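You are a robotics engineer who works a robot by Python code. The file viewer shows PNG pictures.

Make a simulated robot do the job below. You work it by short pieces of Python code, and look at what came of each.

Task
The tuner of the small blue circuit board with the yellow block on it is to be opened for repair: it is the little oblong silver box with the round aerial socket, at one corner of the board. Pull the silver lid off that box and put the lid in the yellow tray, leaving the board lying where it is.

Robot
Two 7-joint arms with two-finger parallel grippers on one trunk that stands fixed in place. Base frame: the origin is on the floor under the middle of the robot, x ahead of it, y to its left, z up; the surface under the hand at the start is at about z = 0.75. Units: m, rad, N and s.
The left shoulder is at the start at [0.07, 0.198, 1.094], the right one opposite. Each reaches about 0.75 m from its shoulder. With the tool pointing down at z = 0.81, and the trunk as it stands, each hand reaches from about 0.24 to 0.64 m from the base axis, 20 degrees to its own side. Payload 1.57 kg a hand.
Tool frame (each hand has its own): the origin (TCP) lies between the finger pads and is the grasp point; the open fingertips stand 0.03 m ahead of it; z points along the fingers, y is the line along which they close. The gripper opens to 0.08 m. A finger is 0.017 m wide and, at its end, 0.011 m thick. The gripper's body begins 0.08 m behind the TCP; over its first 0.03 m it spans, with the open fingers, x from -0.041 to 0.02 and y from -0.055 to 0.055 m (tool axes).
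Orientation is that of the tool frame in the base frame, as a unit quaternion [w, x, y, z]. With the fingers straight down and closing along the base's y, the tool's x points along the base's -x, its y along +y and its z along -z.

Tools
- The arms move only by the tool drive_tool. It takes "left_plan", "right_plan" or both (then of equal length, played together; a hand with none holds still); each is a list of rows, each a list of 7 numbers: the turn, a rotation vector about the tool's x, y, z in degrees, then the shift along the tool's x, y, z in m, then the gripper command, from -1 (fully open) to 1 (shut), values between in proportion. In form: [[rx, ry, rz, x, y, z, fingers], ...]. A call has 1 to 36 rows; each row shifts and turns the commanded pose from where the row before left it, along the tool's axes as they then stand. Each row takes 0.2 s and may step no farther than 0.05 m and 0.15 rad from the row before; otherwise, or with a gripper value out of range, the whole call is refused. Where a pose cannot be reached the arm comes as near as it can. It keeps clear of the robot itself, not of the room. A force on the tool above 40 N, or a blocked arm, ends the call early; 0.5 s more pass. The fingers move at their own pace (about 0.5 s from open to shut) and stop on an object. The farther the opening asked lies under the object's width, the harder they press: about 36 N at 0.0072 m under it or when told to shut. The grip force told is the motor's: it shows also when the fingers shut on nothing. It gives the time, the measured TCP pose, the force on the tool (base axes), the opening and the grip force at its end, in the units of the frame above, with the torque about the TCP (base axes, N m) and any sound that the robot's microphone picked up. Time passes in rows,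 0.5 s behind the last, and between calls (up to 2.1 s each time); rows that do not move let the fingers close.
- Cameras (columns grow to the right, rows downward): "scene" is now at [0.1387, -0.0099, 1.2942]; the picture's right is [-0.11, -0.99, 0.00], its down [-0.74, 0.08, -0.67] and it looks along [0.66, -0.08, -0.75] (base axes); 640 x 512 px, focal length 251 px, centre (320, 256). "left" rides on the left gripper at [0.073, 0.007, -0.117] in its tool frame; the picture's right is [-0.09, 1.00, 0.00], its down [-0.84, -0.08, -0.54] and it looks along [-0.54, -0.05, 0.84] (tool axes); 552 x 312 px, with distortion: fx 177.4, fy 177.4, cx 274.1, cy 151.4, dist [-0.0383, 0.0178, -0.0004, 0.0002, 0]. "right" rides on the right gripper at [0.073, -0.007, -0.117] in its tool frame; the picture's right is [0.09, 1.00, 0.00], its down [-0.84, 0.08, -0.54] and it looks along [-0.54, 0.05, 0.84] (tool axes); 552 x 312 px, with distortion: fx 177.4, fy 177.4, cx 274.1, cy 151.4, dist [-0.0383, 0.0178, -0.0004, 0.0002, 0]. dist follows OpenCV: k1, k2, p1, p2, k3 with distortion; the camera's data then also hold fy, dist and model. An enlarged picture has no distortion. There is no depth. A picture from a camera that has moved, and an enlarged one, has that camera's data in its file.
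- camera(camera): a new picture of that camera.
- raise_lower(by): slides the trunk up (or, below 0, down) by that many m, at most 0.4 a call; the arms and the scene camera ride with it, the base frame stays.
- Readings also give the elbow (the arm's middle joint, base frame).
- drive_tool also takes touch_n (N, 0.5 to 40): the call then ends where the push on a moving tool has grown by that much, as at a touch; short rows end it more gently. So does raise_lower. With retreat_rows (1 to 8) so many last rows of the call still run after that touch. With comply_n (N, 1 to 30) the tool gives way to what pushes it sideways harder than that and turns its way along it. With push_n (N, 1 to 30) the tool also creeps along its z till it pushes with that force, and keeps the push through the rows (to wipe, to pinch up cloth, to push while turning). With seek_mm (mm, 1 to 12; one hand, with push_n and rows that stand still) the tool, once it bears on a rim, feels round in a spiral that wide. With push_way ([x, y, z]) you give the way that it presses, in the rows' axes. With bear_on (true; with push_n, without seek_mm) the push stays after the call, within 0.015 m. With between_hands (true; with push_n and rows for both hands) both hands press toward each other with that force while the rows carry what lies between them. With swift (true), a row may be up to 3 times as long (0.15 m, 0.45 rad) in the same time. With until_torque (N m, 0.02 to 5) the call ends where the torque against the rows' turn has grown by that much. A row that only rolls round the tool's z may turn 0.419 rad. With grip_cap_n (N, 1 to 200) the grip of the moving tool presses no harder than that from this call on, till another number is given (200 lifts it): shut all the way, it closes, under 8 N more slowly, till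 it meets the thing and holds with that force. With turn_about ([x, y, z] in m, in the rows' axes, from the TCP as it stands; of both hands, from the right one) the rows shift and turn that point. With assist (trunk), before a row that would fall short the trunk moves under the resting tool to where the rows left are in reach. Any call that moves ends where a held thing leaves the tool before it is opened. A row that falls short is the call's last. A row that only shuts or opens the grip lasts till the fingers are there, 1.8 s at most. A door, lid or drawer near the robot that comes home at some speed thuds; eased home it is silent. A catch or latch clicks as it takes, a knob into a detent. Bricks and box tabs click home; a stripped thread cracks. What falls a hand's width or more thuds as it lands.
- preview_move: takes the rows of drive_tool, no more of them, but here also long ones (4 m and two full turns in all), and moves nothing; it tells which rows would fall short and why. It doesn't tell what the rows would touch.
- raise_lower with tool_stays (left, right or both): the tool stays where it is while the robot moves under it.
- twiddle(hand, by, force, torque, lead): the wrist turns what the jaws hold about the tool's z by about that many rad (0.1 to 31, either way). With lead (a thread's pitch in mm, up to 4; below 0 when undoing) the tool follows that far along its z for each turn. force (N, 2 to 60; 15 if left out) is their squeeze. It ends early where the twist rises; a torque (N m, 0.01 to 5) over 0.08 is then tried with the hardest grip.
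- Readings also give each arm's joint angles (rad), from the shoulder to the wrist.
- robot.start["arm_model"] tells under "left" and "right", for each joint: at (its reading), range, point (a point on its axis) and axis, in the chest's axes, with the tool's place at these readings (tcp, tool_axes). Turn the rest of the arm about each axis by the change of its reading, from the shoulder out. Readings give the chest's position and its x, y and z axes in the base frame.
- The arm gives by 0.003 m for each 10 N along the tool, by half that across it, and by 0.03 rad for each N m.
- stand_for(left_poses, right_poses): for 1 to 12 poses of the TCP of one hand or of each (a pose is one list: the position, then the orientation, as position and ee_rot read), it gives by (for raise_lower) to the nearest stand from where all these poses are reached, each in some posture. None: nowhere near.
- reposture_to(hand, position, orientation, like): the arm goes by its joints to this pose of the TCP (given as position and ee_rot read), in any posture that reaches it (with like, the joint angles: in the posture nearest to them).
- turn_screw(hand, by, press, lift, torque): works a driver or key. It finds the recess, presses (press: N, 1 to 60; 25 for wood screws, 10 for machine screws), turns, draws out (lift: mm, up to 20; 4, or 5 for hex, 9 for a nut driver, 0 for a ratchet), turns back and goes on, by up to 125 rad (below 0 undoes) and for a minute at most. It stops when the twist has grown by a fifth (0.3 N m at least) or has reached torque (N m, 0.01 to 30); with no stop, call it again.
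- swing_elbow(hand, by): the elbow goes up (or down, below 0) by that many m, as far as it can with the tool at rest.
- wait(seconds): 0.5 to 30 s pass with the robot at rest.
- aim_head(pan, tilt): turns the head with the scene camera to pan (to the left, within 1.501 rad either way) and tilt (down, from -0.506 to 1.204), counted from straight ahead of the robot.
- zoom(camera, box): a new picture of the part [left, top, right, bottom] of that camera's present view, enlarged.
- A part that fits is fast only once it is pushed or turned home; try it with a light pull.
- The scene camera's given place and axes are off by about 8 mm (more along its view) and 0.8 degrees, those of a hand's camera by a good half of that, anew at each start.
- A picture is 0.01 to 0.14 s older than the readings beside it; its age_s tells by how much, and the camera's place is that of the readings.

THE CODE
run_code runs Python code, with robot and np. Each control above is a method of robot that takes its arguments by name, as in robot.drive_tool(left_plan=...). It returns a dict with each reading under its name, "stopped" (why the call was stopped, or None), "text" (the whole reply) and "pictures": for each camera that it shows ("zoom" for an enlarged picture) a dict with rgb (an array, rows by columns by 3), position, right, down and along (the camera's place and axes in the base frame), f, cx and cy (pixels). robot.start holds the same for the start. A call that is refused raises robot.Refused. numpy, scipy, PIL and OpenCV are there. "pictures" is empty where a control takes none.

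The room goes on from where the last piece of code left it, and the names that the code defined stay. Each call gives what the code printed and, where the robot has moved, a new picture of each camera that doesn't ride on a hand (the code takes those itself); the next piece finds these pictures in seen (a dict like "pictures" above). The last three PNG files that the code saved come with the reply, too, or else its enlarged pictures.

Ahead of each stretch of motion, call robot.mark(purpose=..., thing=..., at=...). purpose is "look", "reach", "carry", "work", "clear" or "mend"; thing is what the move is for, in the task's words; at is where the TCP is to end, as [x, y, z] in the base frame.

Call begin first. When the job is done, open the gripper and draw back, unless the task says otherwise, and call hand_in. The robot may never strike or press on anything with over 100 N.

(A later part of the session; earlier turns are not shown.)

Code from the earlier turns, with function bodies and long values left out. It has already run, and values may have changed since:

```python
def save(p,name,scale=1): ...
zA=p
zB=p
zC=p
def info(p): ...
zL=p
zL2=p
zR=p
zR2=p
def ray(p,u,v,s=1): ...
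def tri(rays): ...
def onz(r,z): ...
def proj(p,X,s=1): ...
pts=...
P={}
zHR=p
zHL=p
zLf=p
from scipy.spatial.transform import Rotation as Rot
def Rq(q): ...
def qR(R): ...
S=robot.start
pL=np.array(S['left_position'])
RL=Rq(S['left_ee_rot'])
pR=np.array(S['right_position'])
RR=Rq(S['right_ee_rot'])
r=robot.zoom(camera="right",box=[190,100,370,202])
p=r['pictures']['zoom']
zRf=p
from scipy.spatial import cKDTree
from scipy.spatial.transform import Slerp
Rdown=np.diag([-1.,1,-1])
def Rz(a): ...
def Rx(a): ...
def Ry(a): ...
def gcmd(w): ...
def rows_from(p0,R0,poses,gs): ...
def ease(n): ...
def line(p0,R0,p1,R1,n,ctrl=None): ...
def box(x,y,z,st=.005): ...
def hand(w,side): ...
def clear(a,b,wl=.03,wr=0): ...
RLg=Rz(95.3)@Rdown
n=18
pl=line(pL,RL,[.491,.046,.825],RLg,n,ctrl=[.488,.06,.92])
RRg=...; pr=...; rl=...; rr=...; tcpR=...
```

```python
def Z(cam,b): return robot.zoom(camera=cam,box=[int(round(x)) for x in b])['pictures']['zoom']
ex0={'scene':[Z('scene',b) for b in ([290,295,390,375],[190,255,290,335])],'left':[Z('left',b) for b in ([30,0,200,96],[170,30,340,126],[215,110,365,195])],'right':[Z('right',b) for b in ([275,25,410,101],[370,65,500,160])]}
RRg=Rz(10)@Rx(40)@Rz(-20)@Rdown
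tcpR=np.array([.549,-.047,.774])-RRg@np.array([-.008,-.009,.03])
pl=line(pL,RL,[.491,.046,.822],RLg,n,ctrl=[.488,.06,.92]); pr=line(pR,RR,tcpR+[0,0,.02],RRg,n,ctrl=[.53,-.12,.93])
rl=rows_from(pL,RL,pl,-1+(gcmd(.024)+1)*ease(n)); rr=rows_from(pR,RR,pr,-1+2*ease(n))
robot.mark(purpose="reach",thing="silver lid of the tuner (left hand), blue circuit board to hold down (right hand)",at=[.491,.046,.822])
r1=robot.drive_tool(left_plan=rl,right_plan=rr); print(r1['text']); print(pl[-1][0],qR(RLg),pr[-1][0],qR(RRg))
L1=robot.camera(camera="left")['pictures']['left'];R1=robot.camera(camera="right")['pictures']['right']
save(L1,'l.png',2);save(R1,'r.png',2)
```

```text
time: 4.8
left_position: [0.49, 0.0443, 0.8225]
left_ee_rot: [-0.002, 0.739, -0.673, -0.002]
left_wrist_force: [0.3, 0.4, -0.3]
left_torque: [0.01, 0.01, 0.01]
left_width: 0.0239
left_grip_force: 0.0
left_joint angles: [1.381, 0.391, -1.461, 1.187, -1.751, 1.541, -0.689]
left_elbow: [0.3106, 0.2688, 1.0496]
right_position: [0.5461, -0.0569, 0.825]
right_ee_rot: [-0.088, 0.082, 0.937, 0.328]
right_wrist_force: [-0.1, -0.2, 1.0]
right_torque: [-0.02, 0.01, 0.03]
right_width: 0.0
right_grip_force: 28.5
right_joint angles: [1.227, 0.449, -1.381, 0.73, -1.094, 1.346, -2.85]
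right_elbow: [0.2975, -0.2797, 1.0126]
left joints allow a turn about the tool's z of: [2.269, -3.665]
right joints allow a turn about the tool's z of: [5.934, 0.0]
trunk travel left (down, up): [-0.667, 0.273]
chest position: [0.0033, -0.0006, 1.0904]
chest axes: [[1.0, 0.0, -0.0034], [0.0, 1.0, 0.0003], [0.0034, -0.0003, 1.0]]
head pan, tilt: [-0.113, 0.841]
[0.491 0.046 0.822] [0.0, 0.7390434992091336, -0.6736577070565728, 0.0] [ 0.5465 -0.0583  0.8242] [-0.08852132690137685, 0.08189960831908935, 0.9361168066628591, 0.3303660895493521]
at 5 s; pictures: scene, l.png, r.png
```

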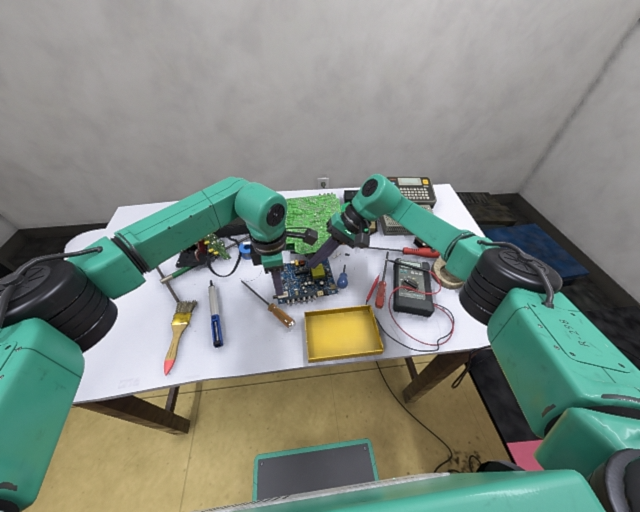

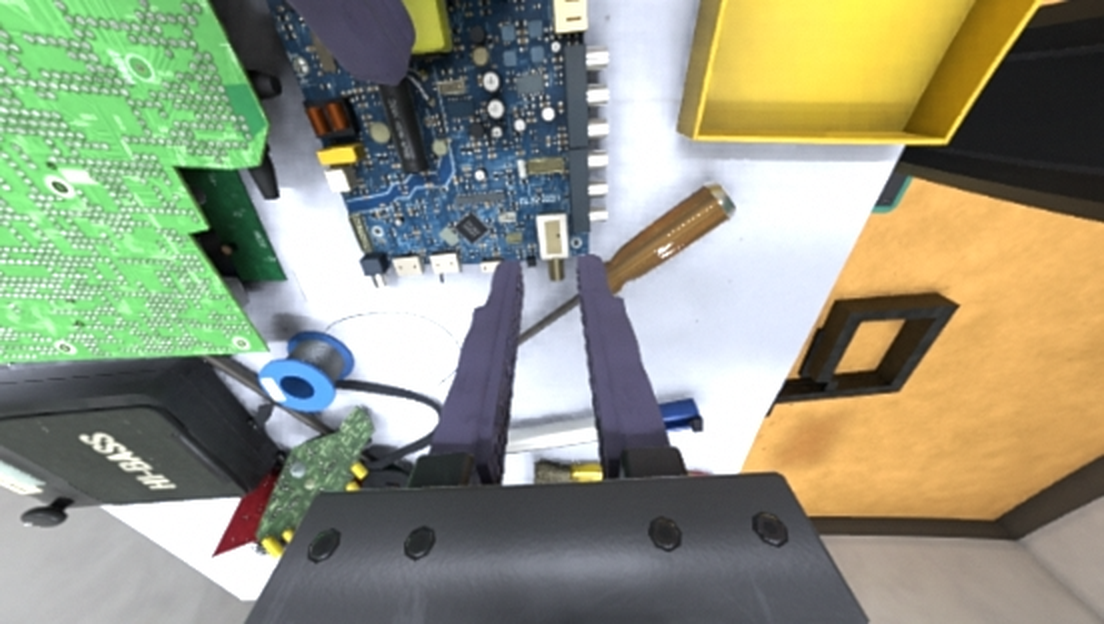

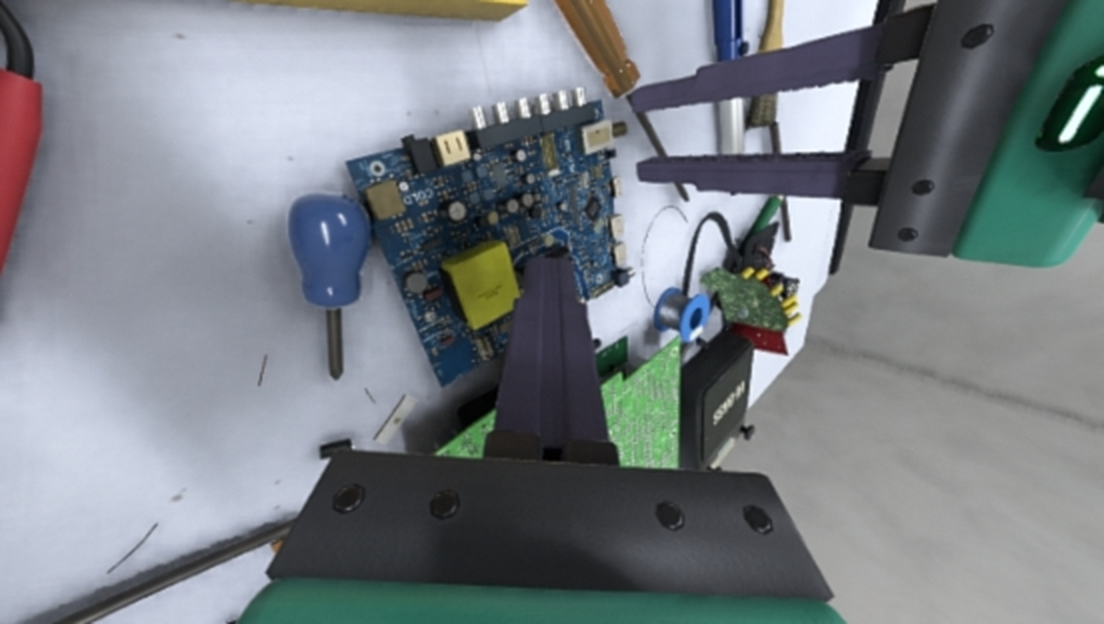

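```python
s1=Z('scene',[258,270,308,310]); save(s1,'a.png',1.5); info(s1)
l1=Z('left',[232,98,324,150]); save(l1,'b.png',2); info(l1)
q1=Z('right',[260,42,352,94]); save(q1,'c.png',2); info(q1)
```

```text
{'position': array([ 0.1395, -0.0101,  1.292 ]), 'right': array([-0.1126, -0.9936,  0.    ]), 'down': array([-0.7425,  0.0841, -0.6645]), 'along': array([ 0.6603, -0.0749, -0.7473]), 'f': 3210.7, 'cx': 793.6, 'cy': -179.2, 'age_s': 0.036} (512, 640, 3)
{'position': array([ 0.4908, -0.029 ,  0.9398]), 'right': array([-1.    , -0.0003,  0.0026]), 'down': array([0.0012, 0.8378, 0.546 ]), 'along': array([-0.0023,  0.546 , -0.8378]), 'f': 1059.1, 'cx': 252.5, 'cy': 321.7, 'age_s': 0.041} (315, 552, 3)
{'position': array([ 0.4855, -0.128 ,  0.9273]), 'right': array([0.1222, 0.7758, 0.619 ]), 'down': array([ 0.888 , -0.364 ,  0.2809]), 'along': array([ 0.4431,  0.5154, -0.7335]), 'f': 1042.2, 'cx': 85.4, 'cy': 652.8, 'age_s': 0.043} (315, 552, 3)
at 5 s; pictures: a.png, b.png, c.png
```

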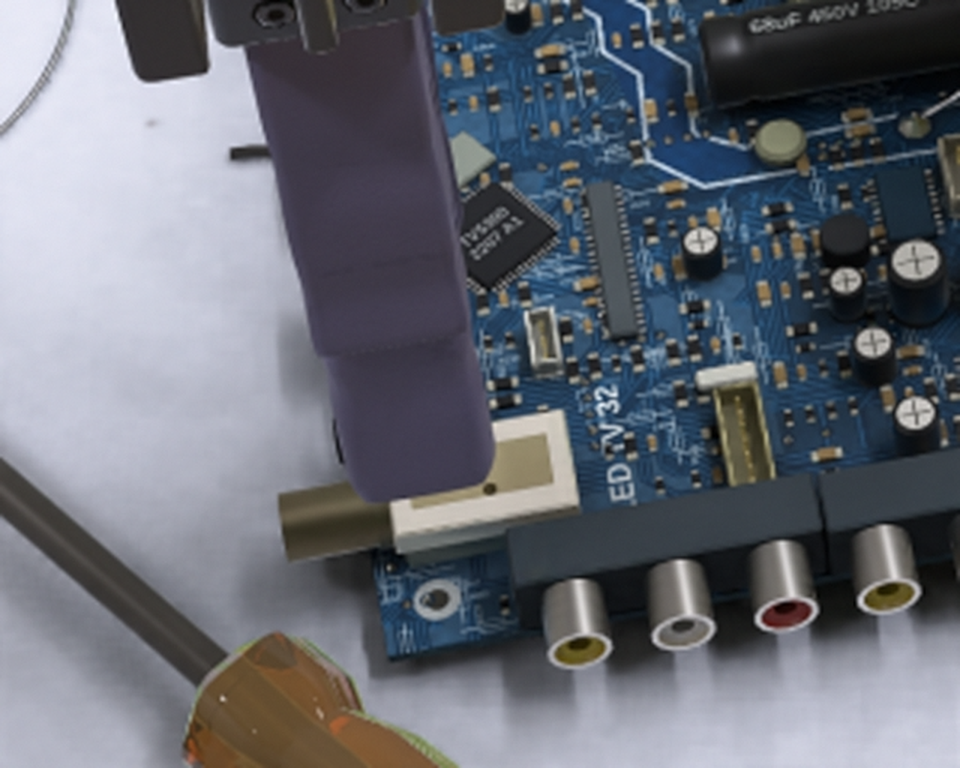

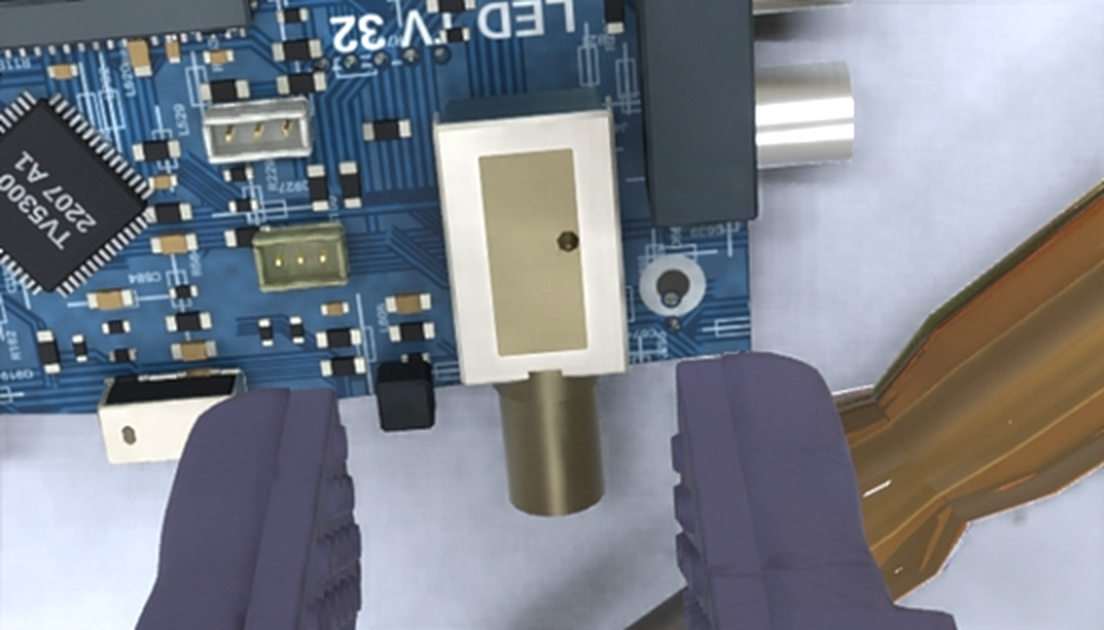

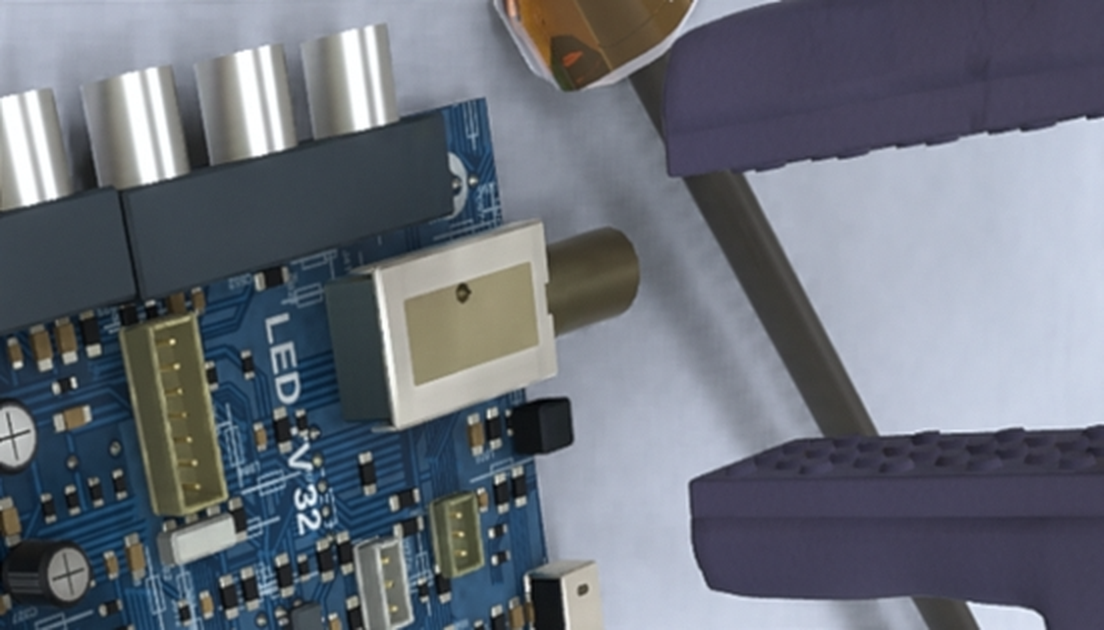

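```python
import cv2
from scipy.optimize import least_squares
ex1={'scene':[Z('scene',b) for b in ([290,295,390,375],[190,255,290,335],[265,245,345,315])],
 'left':[Z('left',b) for b in ([140,0,320,100],[160,60,320,150],[0,0,180,100],[0,90,180,190],[300,0,520,125])],
 'right':[Z('right',b) for b in ([165,40,325,130],[165,110,325,200],[260,130,400,240])]}
views={('scene',0):[zB,zA]+ex0['scene'],('left',0):[zL,zLf]+ex0['left'],('right',0):[zR,zRf]+ex0['right'],('scene',1):ex1['scene'],('left',1):ex1['left'],('right',1):ex1['right']}
res=0.0003;x0,y0=.30,-.2;H=int(.5/res);W=int(.45/res)
def rect(p,z=.757):
    K=np.array([[p['f'],0,p['cx']],[0,p['f'],p['cy']],[0,0,1]]);Rm=np.array([p['right'],p['down'],p['along']])
    M=K@Rm@np.array([[0,res,x0-p['position'][0]],[res,0,y0-p['position'][1]],[0,0,z-p['position'][2]]])
    g=cv2.cvtColor(p['rgb'].astype(np.uint8),cv2.COLOR_RGB2GRAY)
    im=cv2.warpPerspective(g,M,(W,H),flags=cv2.INTER_CUBIC|cv2.WARP_INVERSE_MAP)
    m=cv2.erode(cv2.warpPerspective(np.full_like(g,255),M,(W,H),flags=cv2.INTER_NEAREST|cv2.WARP_INVERSE_MAP),np.ones((15,15),np.uint8))
    return im,m,M
sift=cv2.SIFT_create()
F={}
for k,ps in views.items():
    xy=[];de=[];nn=[];used=np.zeros((H,W),np.uint8)
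    for p in ps:
        im,m,M=rect(p); m2=m&~used; used|=m
        kp,d=sift.detectAndCompute(im,m2)
        if d is None: continue
        keep=[i for i,q in enumerate(kp) if q.size<14]
        a=np.array([kp[i].pt for i in keep]).reshape(-1,2); uv=np.c_[a,np.ones(len(a))]@M.T; uv=uv[:,:2]/uv[:,2:]
        xy.append(a);de.append(d[keep]);nn.append((uv-[p['cx'],p['cy']])/p['f'])
    F[k]=(np.vstack(xy),np.vstack(de),np.vstack(nn))
keys=list(views);MT={}
for i in range(6):
  for j in range(i+1,6):
    a,b=F[keys[i]],F[keys[j]]
    if keys[i][0]=='scene'==keys[j][0]: continue
    from scipy.spatial.distance import cdist
    D=cdist(a[1],b[1]); D[cdist(a[0],b[0])>.035/res]=1e4
    o=np.argsort(D,1)[:,:2]; ii=np.arange(len(D)); ok=(D[ii,o[:,0]]<.7*D[ii,o[:,1]])&(D[ii,o[:,0]]<230)&(D.argmin(0)[o[:,0]]==ii)
    MT[(keys[i],keys[j])]=(a[2][ok],b[2][o[ok,0]]); print(keys[i],keys[j],ok.sum())
```

```text
('scene', 0) ('left', 0) 230
('scene', 0) ('right', 0) 487
('scene', 0) ('left', 1) 238
('scene', 0) ('right', 1) 187
('left', 0) ('right', 0) 138
('left', 0) ('scene', 1) 161
('left', 0) ('left', 1) 74
('left', 0) ('right', 1) 78
('right', 0) ('scene', 1) 293
('right', 0) ('left', 1) 213
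('right', 0) ('right', 1) 356
('scene', 1) ('left', 1) 168
('scene', 1) ('right', 1) 131
('left', 1) ('right', 1) 306
at 5 s; pictures: 047_zoom.png, 048_zoom.png, 049_zoom.png
```

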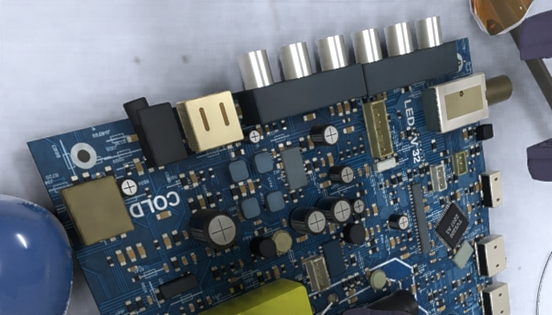

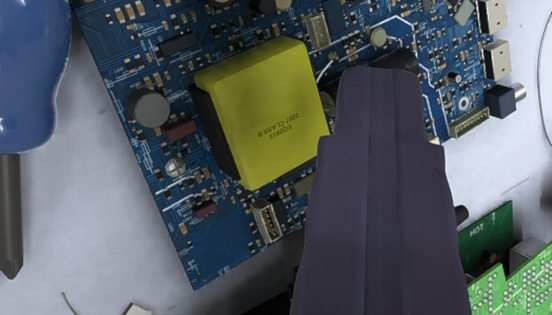

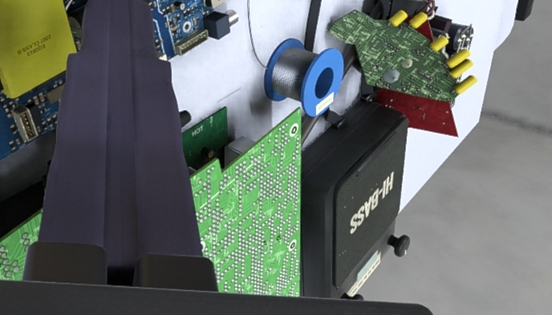

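```python
def pose(p):
    Rm=np.array([p['right'],p['down'],p['along']]).T; u,_,vt=np.linalg.svd(Rm); return np.array(p['position']),u@vt
base={k:pose(v[0]) for k,v in views.items()}
cams=['scene','left','right']
def nrm(p,u,v,s): return np.array([((u+.5)/s-.5-p['cx'])/p['f'],((v+.5)/s-.5-p['cy'])/p['f']])
man={}
for k,(a,b,c) in pts.items():
    if k in('cap','smd'): continue
    man[k]={('scene',0):nrm(zC,*a,1.5),('left',0):nrm(zL2,*b,2),('right',0):nrm(zR2,*c,2)}
for k,v in dict(lidFR=(438,125),lidNR=(609,111),lidNL=(626,373),lidFL=(464,384),dot=(568,241),hole=(672,286),rcaFL=(653,225),rcaNL=(757,218),usbdot=(128,435),fF=(336,390),fN=(677,362)).items(): man.setdefault(k,{})[('left',1)]=nrm(l1,*v,2)
for k,v in dict(lidNR=(381,265),lidNL=(542,221),lidFL=(556,375),lidFR=(396,430),dot=(463,293),rcaFL=(454,213),rcaNL=(443,110),bNL=(485,98),usbdot=(583,589),fN=(669,175),fF=(691,484)).items(): man.setdefault(k,{})[('right',1)]=nrm(q1,*v,2)
for k,v in dict(lidFR=(563,410),lidNR=(578,506),lidNL=(395,540),dot=(489,489),hole=(437,599),rcaFL=(508,528),bNL=(388,657)).items(): man[k][('scene',1)]=nrm(s1,*v,1.5)
def corr(x,k):
    o,R=base[k]; m=x[6*cams.index(k[0]):][:6]; e=x[18+6*keys.index(k):][:6]
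    return o+R@m[:3]+e[:3],Rot.from_rotvec(e[3:]).as_matrix()@R@Rot.from_rotvec(m[3:]).as_matrix()
def dirs(R,n):
    n=np.atleast_2d(n); d=np.c_[n,np.ones(len(n))]@R.T; return d/np.linalg.norm(d,axis=1)[:,None]
def resid(x,sc,parts=False):
    C={k:corr(x,k) for k in keys}; r=[]
    for (a,b),(na,nb) in MT.items():
        c=np.cross(dirs(C[a][1],na),dirs(C[b][1],nb)); r.append(c@(C[a][0]-C[b][0])/np.linalg.norm(c,axis=1))
    r=np.concatenate(r); m=[]
    for k,ob in man.items():
        rs=[(C[v][0],dirs(C[v][1],n)[0]) for v,n in ob.items()]; X,_=tri(rs)
        m+= [np.cross(X-o,d) for o,d in rs]
    m=np.concatenate(m)
    if parts: return r,m
    rr_=np.sign(r)*np.sqrt(np.log1p((r/sc)**2))*.5
    pri=np.r_[[.005,.005,.008,.009,.009,.009],[.003,.003,.004,.005,.005,.005]*2,[.0005]*3+[.0015]*3]
    pri=np.r_[pri[:18],np.tile(pri[18:],len(keys))]
    return np.r_[rr_,m/max(sc,.00015),x/pri]
x=np.zeros(18+6*len(keys))
for sc in(.003,.0007,.00015): x=least_squares(resid,x,args=(sc,),x_scale=.001).x
r_,m_=resid(x,1,True); print(np.median(abs(r_)),m_.std()); print(x.reshape(-1,6))
C={k:corr(x,k) for k in keys}
for k,ob in man.items():
    P[k],e=tri([(C[v][0],dirs(C[v][1],n)[0]) for v,n in ob.items()]); print(k,P[k],np.array(e))
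p1=np.array(r1['left_position']);R1_=Rq(r1['left_ee_rot'])
for k in('fF','fN'): print(k,R1_.T@(P[k]-p1))
for a,b in [('lidFL','lidFR'),('lidNL','lidNR'),('lidFL','lidNL'),('lidFR','lidNR'),('fF','fN')]:
    d=P[a]-P[b]; print(a,b,d,np.linalg.norm(d),np.degrees(np.arctan2(d[1],d[0])))
```

```text
0.00011021683581729946 0.0005025299845466739
[[-0.0047 -0.0088 -0.0011 -0.0035  0.0091  0.0021]
 [-0.0002  0.0025 -0.0032  0.0046 -0.0028 -0.0081]
 [ 0.0099 -0.0014 -0.005   0.0013 -0.0058 -0.0026]
 [ 0.0002  0.0001  0.0001  0.      0.0003 -0.0004]
 [ 0.     -0.      0.      0.0018  0.     -0.0012]
 [ 0.0019  0.0009 -0.001   0.0002  0.0002 -0.0019]
 [-0.0001 -0.     -0.0001 -0.0002 -0.0002  0.0002]
 [-0.      0.      0.     -0.0002 -0.0024  0.0016]
 [-0.002  -0.0009  0.0008 -0.0006 -0.0011  0.0015]]
lidFL [0.4954 0.0528 0.7759] [0.0001 0.0001 0.0003 0.0002 0.0003]
lidFR [0.4976 0.0297 0.7758] [0.     0.0001 0.0001 0.0004 0.0003 0.0001]
lidNR [0.4833 0.0285 0.7756] [0.0003 0.0003 0.0003 0.0002 0.0006 0.0003]
lidNL [0.4812 0.0516 0.7753] [0.0004 0.0005 0.0001 0.0002 0.0002 0.0003]
dot [0.4866 0.0394 0.7762] [0.     0.0001 0.0001 0.0002 0.0001 0.0002]
bNL [0.4694 0.0536 0.7663] [0.0001 0.0002 0.0001 0.0003 0.0001]
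hole [0.4768 0.0472 0.767 ] [0.     0.0001 0.0001 0.0001 0.0001]
rcaFL [0.4795 0.0373 0.7776] [0.0001 0.0002 0.0003 0.0001 0.0002 0.0002]
rcaNL [0.471  0.0366 0.7772] [0.0004 0.0004 0.0002 0.0002 0.0003]
usbdot [0.5201 0.0593 0.772 ] [0.0012 0.0016 0.0015 0.0056 0.0019]
fF [0.5042 0.0399 0.8036] [0.0004 0.0004]
fN [0.4791 0.0374 0.8036] [0. 0.]
fF [ 0.0058 -0.0138  0.0189]
fN [0.0059 0.0115 0.0189]
lidFL lidFR [-0.0022  0.0231  0.0001] 0.02323878852863579 95.39844557258922
lidNL lidNR [-0.0021  0.0231 -0.0003] 0.023236514897486734 95.20876923373527
lidFL lidNL [0.0142 0.0012 0.0006] 0.014283465289577796 4.685619745092527
lidFR lidNR [0.0143 0.0012 0.0002] 0.014351362663636635 4.673964211760126
fF fN [0.0251 0.0025 0.    ] 0.025268897178948188 5.576886110367268
at 5 s; pictures: none, as the robot has not moved
```

```python
man.pop('usbdot')
def solve():
    global x,C
    x=np.zeros(18+6*len(keys))
    for sc in(.003,.0007,.00015): x=least_squares(resid,x,args=(sc,),x_scale=.001).x
    r_,m_=resid(x,1,True); print(np.median(abs(r_)),m_.std()); print(x.reshape(-1,6))
    C={k:corr(x,k) for k in keys}
    for k,ob in man.items():
        P[k],e=tri([(C[v][0],dirs(C[v][1],n)[0]) for v,n in ob.items()]); print(k,P[k],np.array(e))
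solve()
for k in('fF','fN'): print(k,R1_.T@(P[k]-p1))
for a,b in [('lidFL','lidFR'),('lidNL','lidNR'),('lidFL','lidNL'),('lidFR','lidNR'),('fF','fN')]:
    d=P[a]-P[b]; print(a,b,d,np.linalg.norm(d),np.degrees(np.arctan2(d[1],d[0])))
```

```text
9.182983330619906e-05 0.00013341824998547696
[[-0.0012 -0.0068 -0.0061 -0.0054  0.0083  0.004 ]
 [-0.0011 -0.0026 -0.0017 -0.0006  0.0002 -0.0062]
 [ 0.0022 -0.0008 -0.0049  0.0066 -0.0018 -0.0008]
 [ 0.0001  0.0001  0.0001 -0.0001  0.0002 -0.0002]
 [-0.0001  0.0001  0.0003  0.0006 -0.0006  0.    ]
 [ 0.0006  0.0003 -0.0004 -0.0001  0.0008 -0.001 ]
 [-0.     -0.0001 -0.0001 -0.     -0.      0.    ]
 [ 0.0001  0.     -0.0004 -0.0005 -0.0009  0.0005]
 [-0.0007 -0.0004  0.0003 -0.0001 -0.0008  0.0007]]
lidFL [0.4955 0.0516 0.7685] [0.0002 0.0001 0.0004 0.     0.0003]
lidFR [0.4978 0.0281 0.7683] [0.0001 0.0001 0.0002 0.0003 0.0003 0.0001]
lidNR [0.4832 0.027  0.768 ] [0.0003 0.0002 0.0003 0.0002 0.0006 0.0003]
lidNL [0.481  0.0505 0.768 ] [0.0005 0.0004 0.0001 0.0003 0.0002 0.0003]
dot [0.4866 0.038  0.7687] [0.     0.0001 0.0001 0.     0.0001 0.0002]
bNL [0.4689 0.0525 0.7589] [0.0002 0.0001 0.0001 0.0002 0.0001]
hole [0.4766 0.046  0.7595] [0.0001 0.0001 0.0001 0.0001 0.0001]
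rcaFL [0.4793 0.036  0.7702] [0.0001 0.0002 0.0003 0.0001 0.0001 0.0002]
rcaNL [0.4707 0.0352 0.7698] [0.0004 0.0004 0.0002 0.0002 0.0003]
fF [0.5047 0.0385 0.7966] [0.0003 0.0003]
fN [0.4791 0.0361 0.7964] [0.0001 0.0001]
fF [ 0.0073 -0.0141  0.0259]
fN [0.0073 0.0117 0.026 ]
lidFL lidFR [-0.0023  0.0235  0.0003] 0.023636207028993616 95.53600381456347
lidNL lidNR [-0.0022  0.0235 -0.0001] 0.023634513718257335 95.3427213198537
lidFL lidNL [0.0145 0.0012 0.0006] 0.014536244586251386 4.582872011427741
lidFR lidNR [0.0146 0.0012 0.0002] 0.014607125857826976 4.5861481603751
fF fN [0.0257 0.0024 0.0001] 0.02578016632926722 5.287436800997689
at 5 s; pictures: none, as the robot has not moved
```

```python
l1b=Z('left',[258,102,296,123]); save(l1b,'b.png',2); info(l1b)
q1b=Z('right',[280,57,318,79]); save(q1b,'c.png',2); info(q1b)
q1c=Z('right',[210,112,300,168]); save(q1c,'a.png',2); info(q1c)
```

```text
{'position': array([ 0.4908, -0.029 ,  0.9398]), 'right': array([-1.    , -0.0003,  0.0026]), 'down': array([0.0012, 0.8378, 0.546 ]), 'along': array([-0.0023,  0.546 , -0.8378]), 'f': 2571.5, 'cx': 233.7, 'cy': 722.6, 'age_s': 0.041} (315, 552, 3)
{'position': array([ 0.4855, -0.128 ,  0.9273]), 'right': array([0.1222, 0.7758, 0.619 ]), 'down': array([ 0.888 , -0.364 ,  0.2809]), 'along': array([ 0.4431,  0.5154, -0.7335]), 'f': 2465.5, 'cx': -73.2, 'cy': 1326.0, 'age_s': 0.043} (315, 552, 3)
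{'position': array([ 0.4855, -0.128 ,  0.9273]), 'right': array([0.1222, 0.7758, 0.619 ]), 'down': array([ 0.888 , -0.364 ,  0.2809]), 'along': array([ 0.4431,  0.5154, -0.7335]), 'f': 990.6, 'cx': 383.7, 'cy': 221.0, 'age_s': 0.043} (315, 552, 3)
at 5 s; pictures: b.png, c.png, a.png
```

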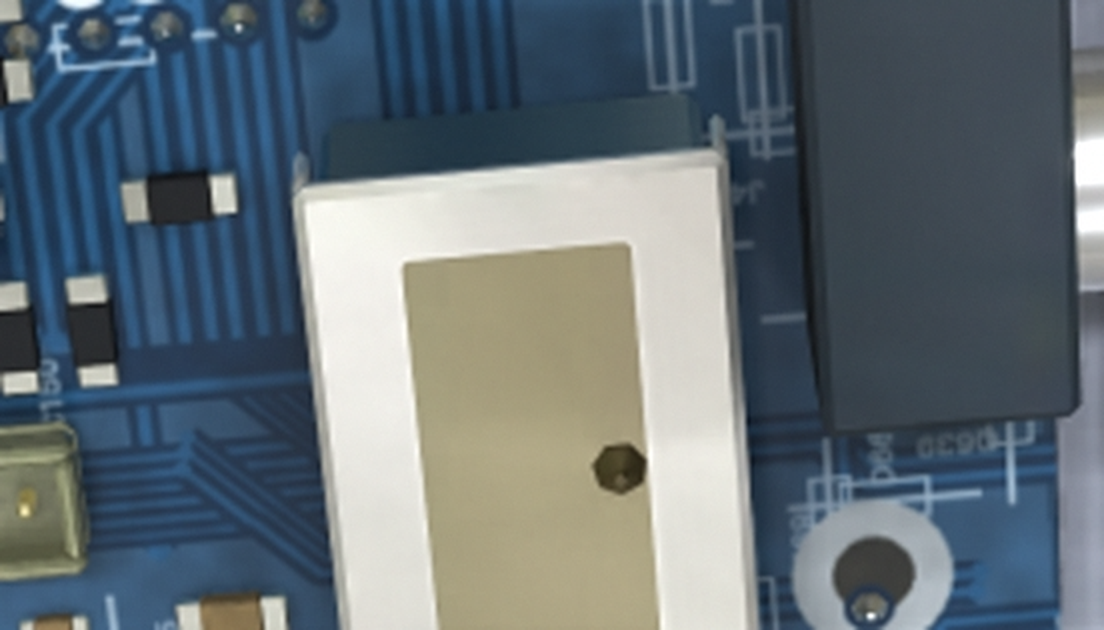

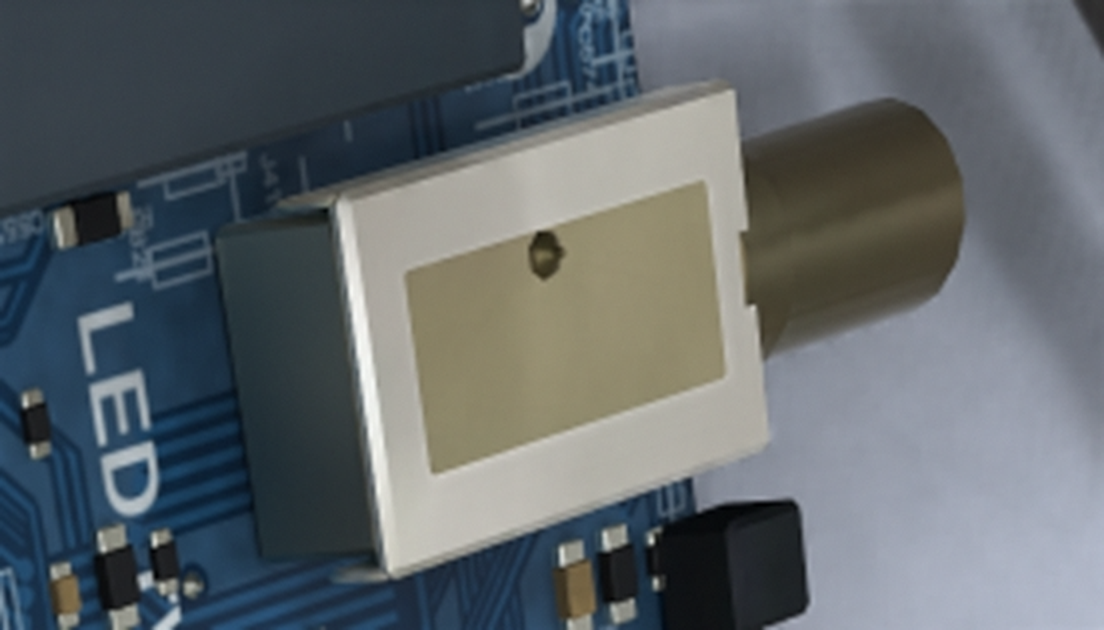

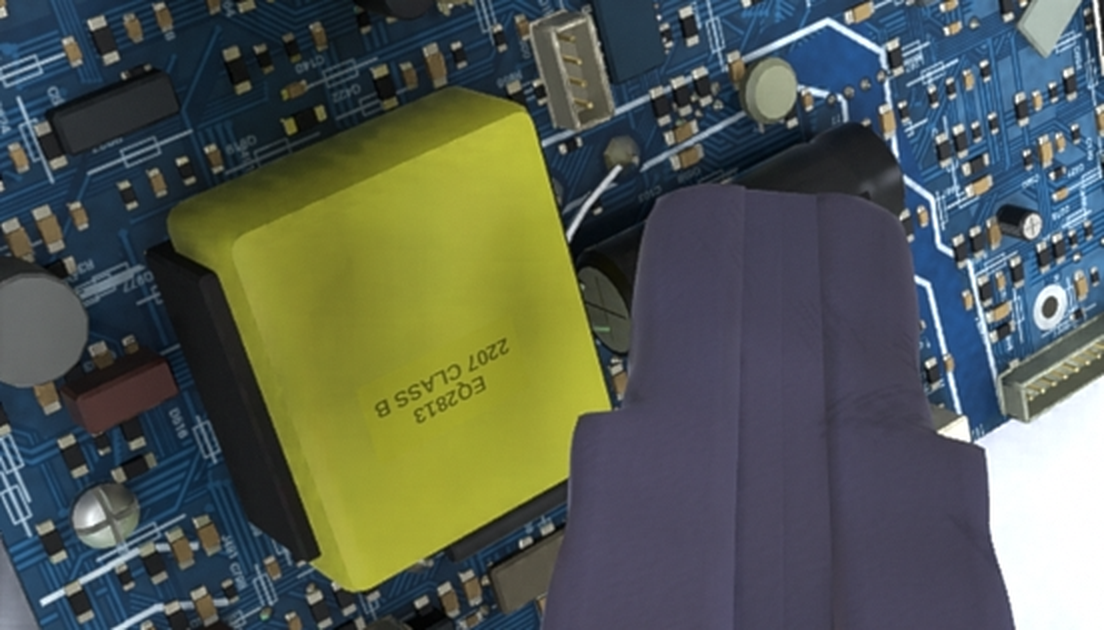

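```python
def cr(k,p,u,v,s): return C[k][0],dirs(C[k][1],nrm(p,u,v,s))[0]
Ub=Rz(5.3); cen=np.array([.4894,.0393,.7685])
for k,a,b in [('skirtF',(300,155),(335,578)),('skirtN',(716,117),(278,206)),('topF',(300,198),(393,575)),('topN',(719,164),(346,197)),('lab1',(404,264),(432,474)),('lab2',(629,242),(406,272)),('boxF',(330,123),(260,558)),('boxN',(694,94),(217,230))]:
    X,e=tri([cr(('left',1),l1b,*a,2),cr(('right',1),q1b,*b,2)]); print(k,X,Ub.T@(X-cen),np.array(e))
for k in P: print(k,Ub.T@(P[k]-cen))
for k,a,b in [('NL',(376,229),(530,108)),('NR',(466,216),(232,238)),('FR',(446,139),(357,592))]:
    print(k,tri([cr(('scene',0),zB,*a,1),cr(('right',1),q1c,*b,2)]))
pR1=np.array(r1['right_position']);RR1=Rq(r1['right_ee_rot'])
for t in ([-.0075,-.009,.026],[.0075,-.009,.026],[0,0,.027]): print(pR1+RR1@t)
# tray
for uv in [(245,283),(488,257),(534,421),(260,454)]: print('tray rim',onz(cr(('scene',0),zA,*uv,1),.778))
for uv in [(261,468),(528,436)]: print('tray foot',onz(cr(('scene',0),zA,*uv,1),.753))
```

```text
skirtF [0.4978 0.028  0.7652] [ 0.0073 -0.012  -0.0033] [0. 0.]
skirtN [0.4833 0.0267 0.7648] [-0.0072 -0.012  -0.0037] [0. 0.]
topF [0.4978 0.0284 0.7683] [ 0.0073 -0.0116 -0.0002] [0.0001 0.0001]
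topN [0.4833 0.0271 0.7684] [-0.0072 -0.0116 -0.0001] [0. 0.]
lab1 [0.4942 0.0306 0.7688] [ 0.0039 -0.0091  0.0003] [0.0001 0.0001]
lab2 [0.4864 0.0297 0.7689] [-0.0039 -0.0093  0.0004] [0. 0.]
boxF [0.4969 0.0287 0.7598] [ 0.0065 -0.0113 -0.0087] [0.0001 0.0001]
boxN [0.4839 0.0274 0.7601] [-0.0065 -0.0113 -0.0084] [0. 0.]
lidFL [0.0072 0.0117 0.    ]
lidFR [ 0.0073 -0.0119 -0.0002]
lidNR [-0.0073 -0.0117 -0.0005]
lidNL [-0.0073  0.0119 -0.0005]
dot [-0.0029 -0.001   0.0002]
bNL [-0.0192  0.015  -0.0096]
hole [-0.0121  0.0079 -0.009 ]
rcaFL [-0.0103 -0.0024  0.0017]
rcaNL [-0.019  -0.0024  0.0013]
cap [ 0.0235 -0.0436  0.0124]
usbdot [0.0324 0.017  0.0035]
smd [ 0.0167 -0.0096 -0.0111]
fF [ 0.0152 -0.0022  0.0281]
fN [-0.0106 -0.0022  0.0279]
NL (array([ 0.5325, -0.0398,  0.7753]), [0.0005169727168884133, 0.0005169727168885299])
NR (array([ 0.534 , -0.0719,  0.7772]), [0.00032847718986199085, 0.00032847718986203466])
FR (array([ 0.5692, -0.0693,  0.7787]), [0.00034217407946748174, 0.00034217407946748326])
[ 0.5486 -0.0482  0.798 ]
[ 0.534  -0.0468  0.8012]
[ 0.5431 -0.0399  0.8042]
tray rim [ 0.4294 -0.0098  0.778 ]
tray rim [ 0.4293 -0.1684  0.778 ]
tray rim [ 0.3217 -0.1674  0.778 ]
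tray rim [ 0.3221 -0.0096  0.778 ]
tray foot [ 0.3228 -0.0095  0.753 ]
tray foot [ 0.3221 -0.1689  0.753 ]
at 5 s; pictures: none, as the robot has not moved
```

```python
def st(r,h): return np.array(r[h+'_position']),Rq(r[h+'_ee_rot'])
def rel(R,ds,g): return [[0,0,0,*map(float,R.T@np.array(d)),float(g)] for d in ds]
def steps(d,n): return np.diff(np.r_[0,ease(n)])[:,None]*np.array(d)
dL=Ub@np.array([-.0023,.0026,-.022])
gl=gcmd(.024)
rl=rel(R1_,list(steps(dL,5))+[[0,0,0]]*7,gl)
rr=rel(RR1,[[0,0,-a] for a in (.002,.004,.004,.004,.003)]+[[0,0,-.0012]]*7,1)
robot.mark(purpose="reach",thing="yellow block of the blue circuit board, to hold the board down",at=list(map(float,pR1+[0,0,-.021])))
r2=robot.drive_tool(left_plan=rl,right_plan=rr,touch_n=2.5); print(r2['text']); print(p1+dL)
```

```text
time: 7.7
left_position: [0.4879, 0.0474, 0.8012]
left_ee_rot: [-0.002, 0.739, -0.674, -0.002]
left_wrist_force: [0.0, -0.3, 0.3]
left_torque: [0.01, -0.03, -0.01]
left_width: 0.0239
left_grip_force: 0.0
left_joint angles: [1.344, 0.394, -1.478, 1.185, -1.77, 1.499, -0.693]
left_elbow: [0.3068, 0.2714, 1.04]
right_position: [0.5464, -0.0569, 0.8024]
right_ee_rot: [-0.088, 0.082, 0.937, 0.328]
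right_wrist_force: [-0.2, -0.8, 0.6]
right_torque: [0.02, -0.01, 0.0]
right_width: 0.0
right_grip_force: 27.7
right_joint angles: [1.196, 0.415, -1.384, 0.661, -1.091, 1.332, -2.904]
right_elbow: [0.2947, -0.2754, 1.0063]
left joints allow a turn about the tool's z of: [2.269, -3.665]
right joints allow a turn about the tool's z of: [5.934, 0.0]
trunk travel left (down, up): [-0.665, 0.275]
chest position: [0.0032, -0.0005, 1.0904]
chest axes: [[1.0, 0.0, -0.0033], [0.0, 1.0, 0.0003], [0.0033, -0.0003, 1.0]]
head pan, tilt: [-0.113, 0.841]
stopped in row 11 (right hand): the force on the tool changed by as much as was asked; the commanded pose now lies on the row's line, as far along as the tool got
[0.4875 0.0467 0.8005]
at 8 s; pictures: scene
```

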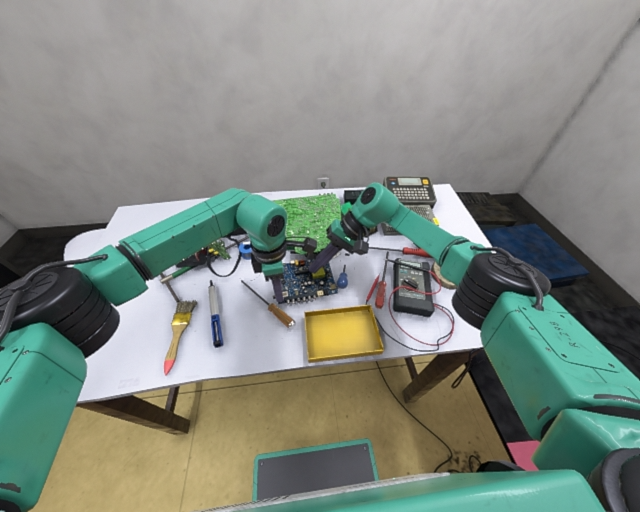

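```python
pR2,RR2=st(r2,'right')
robot.mark(purpose="work",thing="blue circuit board, held down by its yellow block",at=list(map(float,pR2)))
r3=robot.drive_tool(right_plan=[[0,0,0,0,0,0,1]]*5,push_n=18,push_way=list(map(float,RR2.T@[0,0,-1])),bear_on=True); print(r3['text'])
def look():
    s=Z('scene',[258,270,308,310]); save(s,'a.png',1.5)
    l=Z('left',[244,112,316,153]); save(l,'b.png',2)
    q=Z('right',[275,40,355,86]); save(q,'c.png',2)
    return s,l,q
s3,l3,q3=look()
```

```text
time: 8.9
left_position: [0.486, 0.0471, 0.8004]
left_ee_rot: [-0.002, 0.739, -0.673, -0.002]
left_wrist_force: [0.4, 0.1, -0.2]
left_mean force: [0.25, -0.15, 0.19]
left_torque: [0.01, 0.05, -0.03]
left_width: 0.0239
left_grip_force: 0.2
left_joint angles: [1.342, 0.393, -1.478, 1.176, -1.77, 1.497, -0.696]
left_elbow: [0.3034, 0.2673, 1.0399]
right_position: [0.5462, -0.0573, 0.802]
right_ee_rot: [-0.085, 0.081, 0.935, 0.335]
right_wrist_force: [0.2, -3.2, 18.2]
right_mean force: [-0.23, -1.38, 14.34]
right_still pressing with: 18
right_torque: [0.05, -0.02, -0.01]
right_width: 0.0
right_grip_force: 27.8
right_joint angles: [1.189, 0.405, -1.379, 0.637, -1.08, 1.33, -2.927]
right_elbow: [0.2952, -0.2723, 1.0053]
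right joints allow a turn about the tool's z of: [5.934, 0.0]
trunk travel left (down, up): [-0.665, 0.275]
chest position: [0.0003, -0.0007, 1.0917]
chest axes: [[1.0, 0.0, -0.0003], [0.0, 1.0, 0.0005], [0.0003, -0.0005, 1.0]]
head pan, tilt: [-0.113, 0.841]
at 9 s; pictures: scene, a.png, b.png, c.png
```

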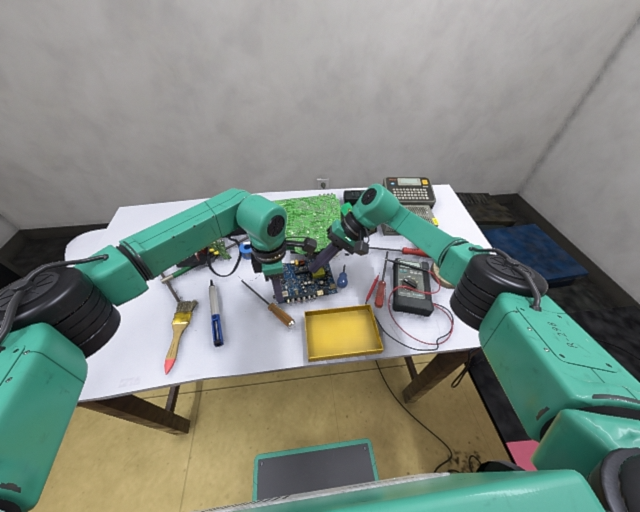

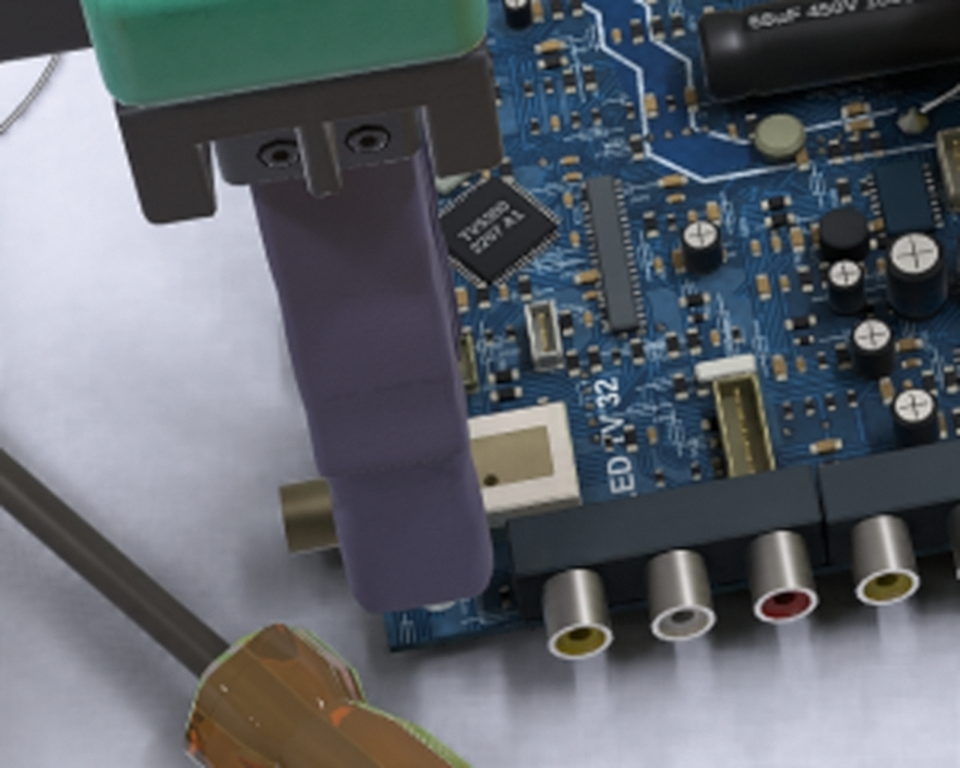

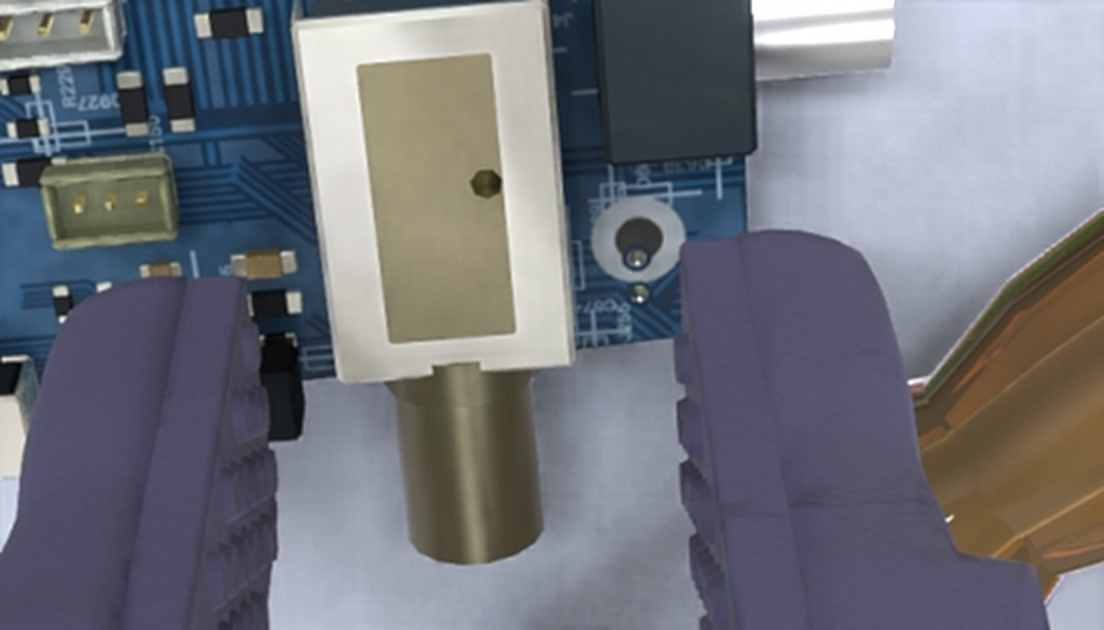

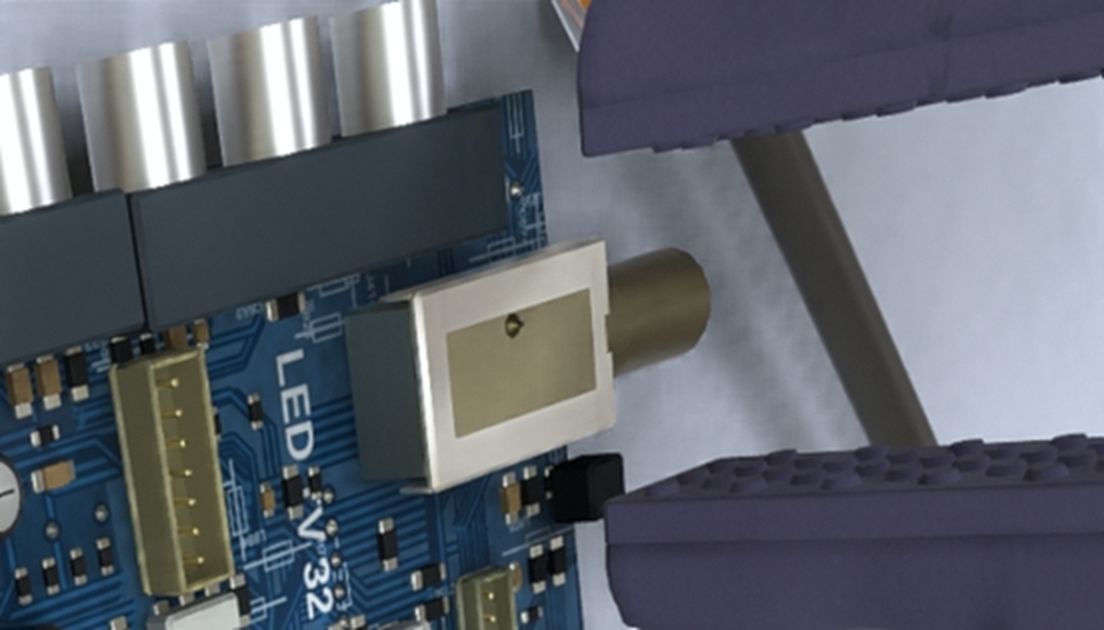

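```python
def cr2(cam,p,u,v,s):
    o,R=pose(p); m=x[6*cams.index(cam):][:6]; e=x[18+6*keys.index((cam,1)):][:6]
    o=o+R@m[:3]+e[:3]; R=Rot.from_rotvec(e[3:]).as_matrix()@R@Rot.from_rotvec(m[3:]).as_matrix()
    return o,dirs(R,nrm(p,u,v,s))[0]
for k,a,b in [('dot',(485,183),(513,325)),('lab1',(358,66),(456,437)),('lab2',(490,54),(446,334)),('lab3',(516,332),(589,289)),('lab4',(388,343),(597,388)),('FL',(340,381),(614,426)),('NL',(573,364),(605,240)),('rcaFL',(610,163),(509,226)),('fF',(244,278),(606,503)),('fN',(681,242),(583,156))]:
    X,e=tri([cr2('left',l3,*a,2),cr2('right',q3,*b,2)]); print(k,X,Ub.T@(X-cen),np.array(e))
```

```text
dot [0.4872 0.0383 0.7677] [-0.0023 -0.0008 -0.0008] [0. 0.]
lab1 [0.4948 0.0309 0.7676] [ 0.0046 -0.0088 -0.0009] [0.0001 0.0001]
lab2 [0.4871 0.0302 0.7676] [-0.0032 -0.0089 -0.0009] [0.0001 0.0001]
lab3 [0.4853 0.0483 0.7676] [-0.0033  0.0094 -0.0009] [0.0001 0.0001]
lab4 [0.4931 0.049  0.7677] [ 0.0046  0.0094 -0.0008] [0. 0.]
FL [0.4963 0.052  0.7672] [ 0.008   0.012  -0.0013] [0.0001 0.0001]
NL [0.4817 0.0506 0.7675] [-0.0066  0.0119 -0.001 ] [0.0001 0.0001]
rcaFL [0.4799 0.0363 0.7692] [-0.0097 -0.0021  0.0007] [0.0001 0.0001]
fF [0.5013 0.0412 0.7748] [0.0121 0.0008 0.0063] [0.0001 0.0001]
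fN [0.4759 0.0388 0.7745] [-0.0135  0.0008  0.006 ] [0. 0.]
at 9 s; pictures: none, as the robot has not moved
```

```python
p3,R3=st(r3,'left')
d=Ub@np.array([.0014,-.0008,-.0102])
robot.mark(purpose="reach",thing="silver lid of the tuner",at=list(map(float,p3+d)))
r4=robot.drive_tool(left_plan=rel(R3,steps(d,4),gl),touch_n=3); print(r4['text'],p3+d)
s4,l4,q4=look()
```

```text
time: 10.8
left_position: [0.4907, 0.0457, 0.7913]
left_ee_rot: [-0.002, 0.739, -0.673, -0.002]
left_wrist_force: [-0.3, -0.8, 0.3]
left_torque: [0.01, -0.02, 0.0]
left_width: 0.0239
left_grip_force: 0.1
left_joint angles: [1.328, 0.374, -1.485, 1.138, -1.778, 1.477, -0.714]
left_elbow: [0.3056, 0.2623, 1.0326]
right_position: [0.5462, -0.0572, 0.802]
right_ee_rot: [-0.085, 0.083, 0.935, 0.335]
right_wrist_force: [-0.8, -2.3, 17.4]
right_still pressing with: 18
right_torque: [0.09, 0.03, 0.01]
right_width: 0.0
right_grip_force: 28.3
right_joint angles: [1.189, 0.405, -1.381, 0.639, -1.082, 1.33, -2.923]
right_elbow: [0.296, -0.2707, 1.0087]
left joints allow a turn about the tool's z of: [2.269, -3.665]
trunk travel left (down, up): [-0.665, 0.275]
chest position: [0.0005, -0.0009, 1.0917]
chest axes: [[1.0, 0.0, -0.0005], [0.0, 1.0, 0.0006], [0.0005, -0.0006, 1.0]]
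head pan, tilt: [-0.113, 0.841] [0.4875 0.0464 0.7902]
at 11 s; pictures: scene, a.png, b.png, c.png
```

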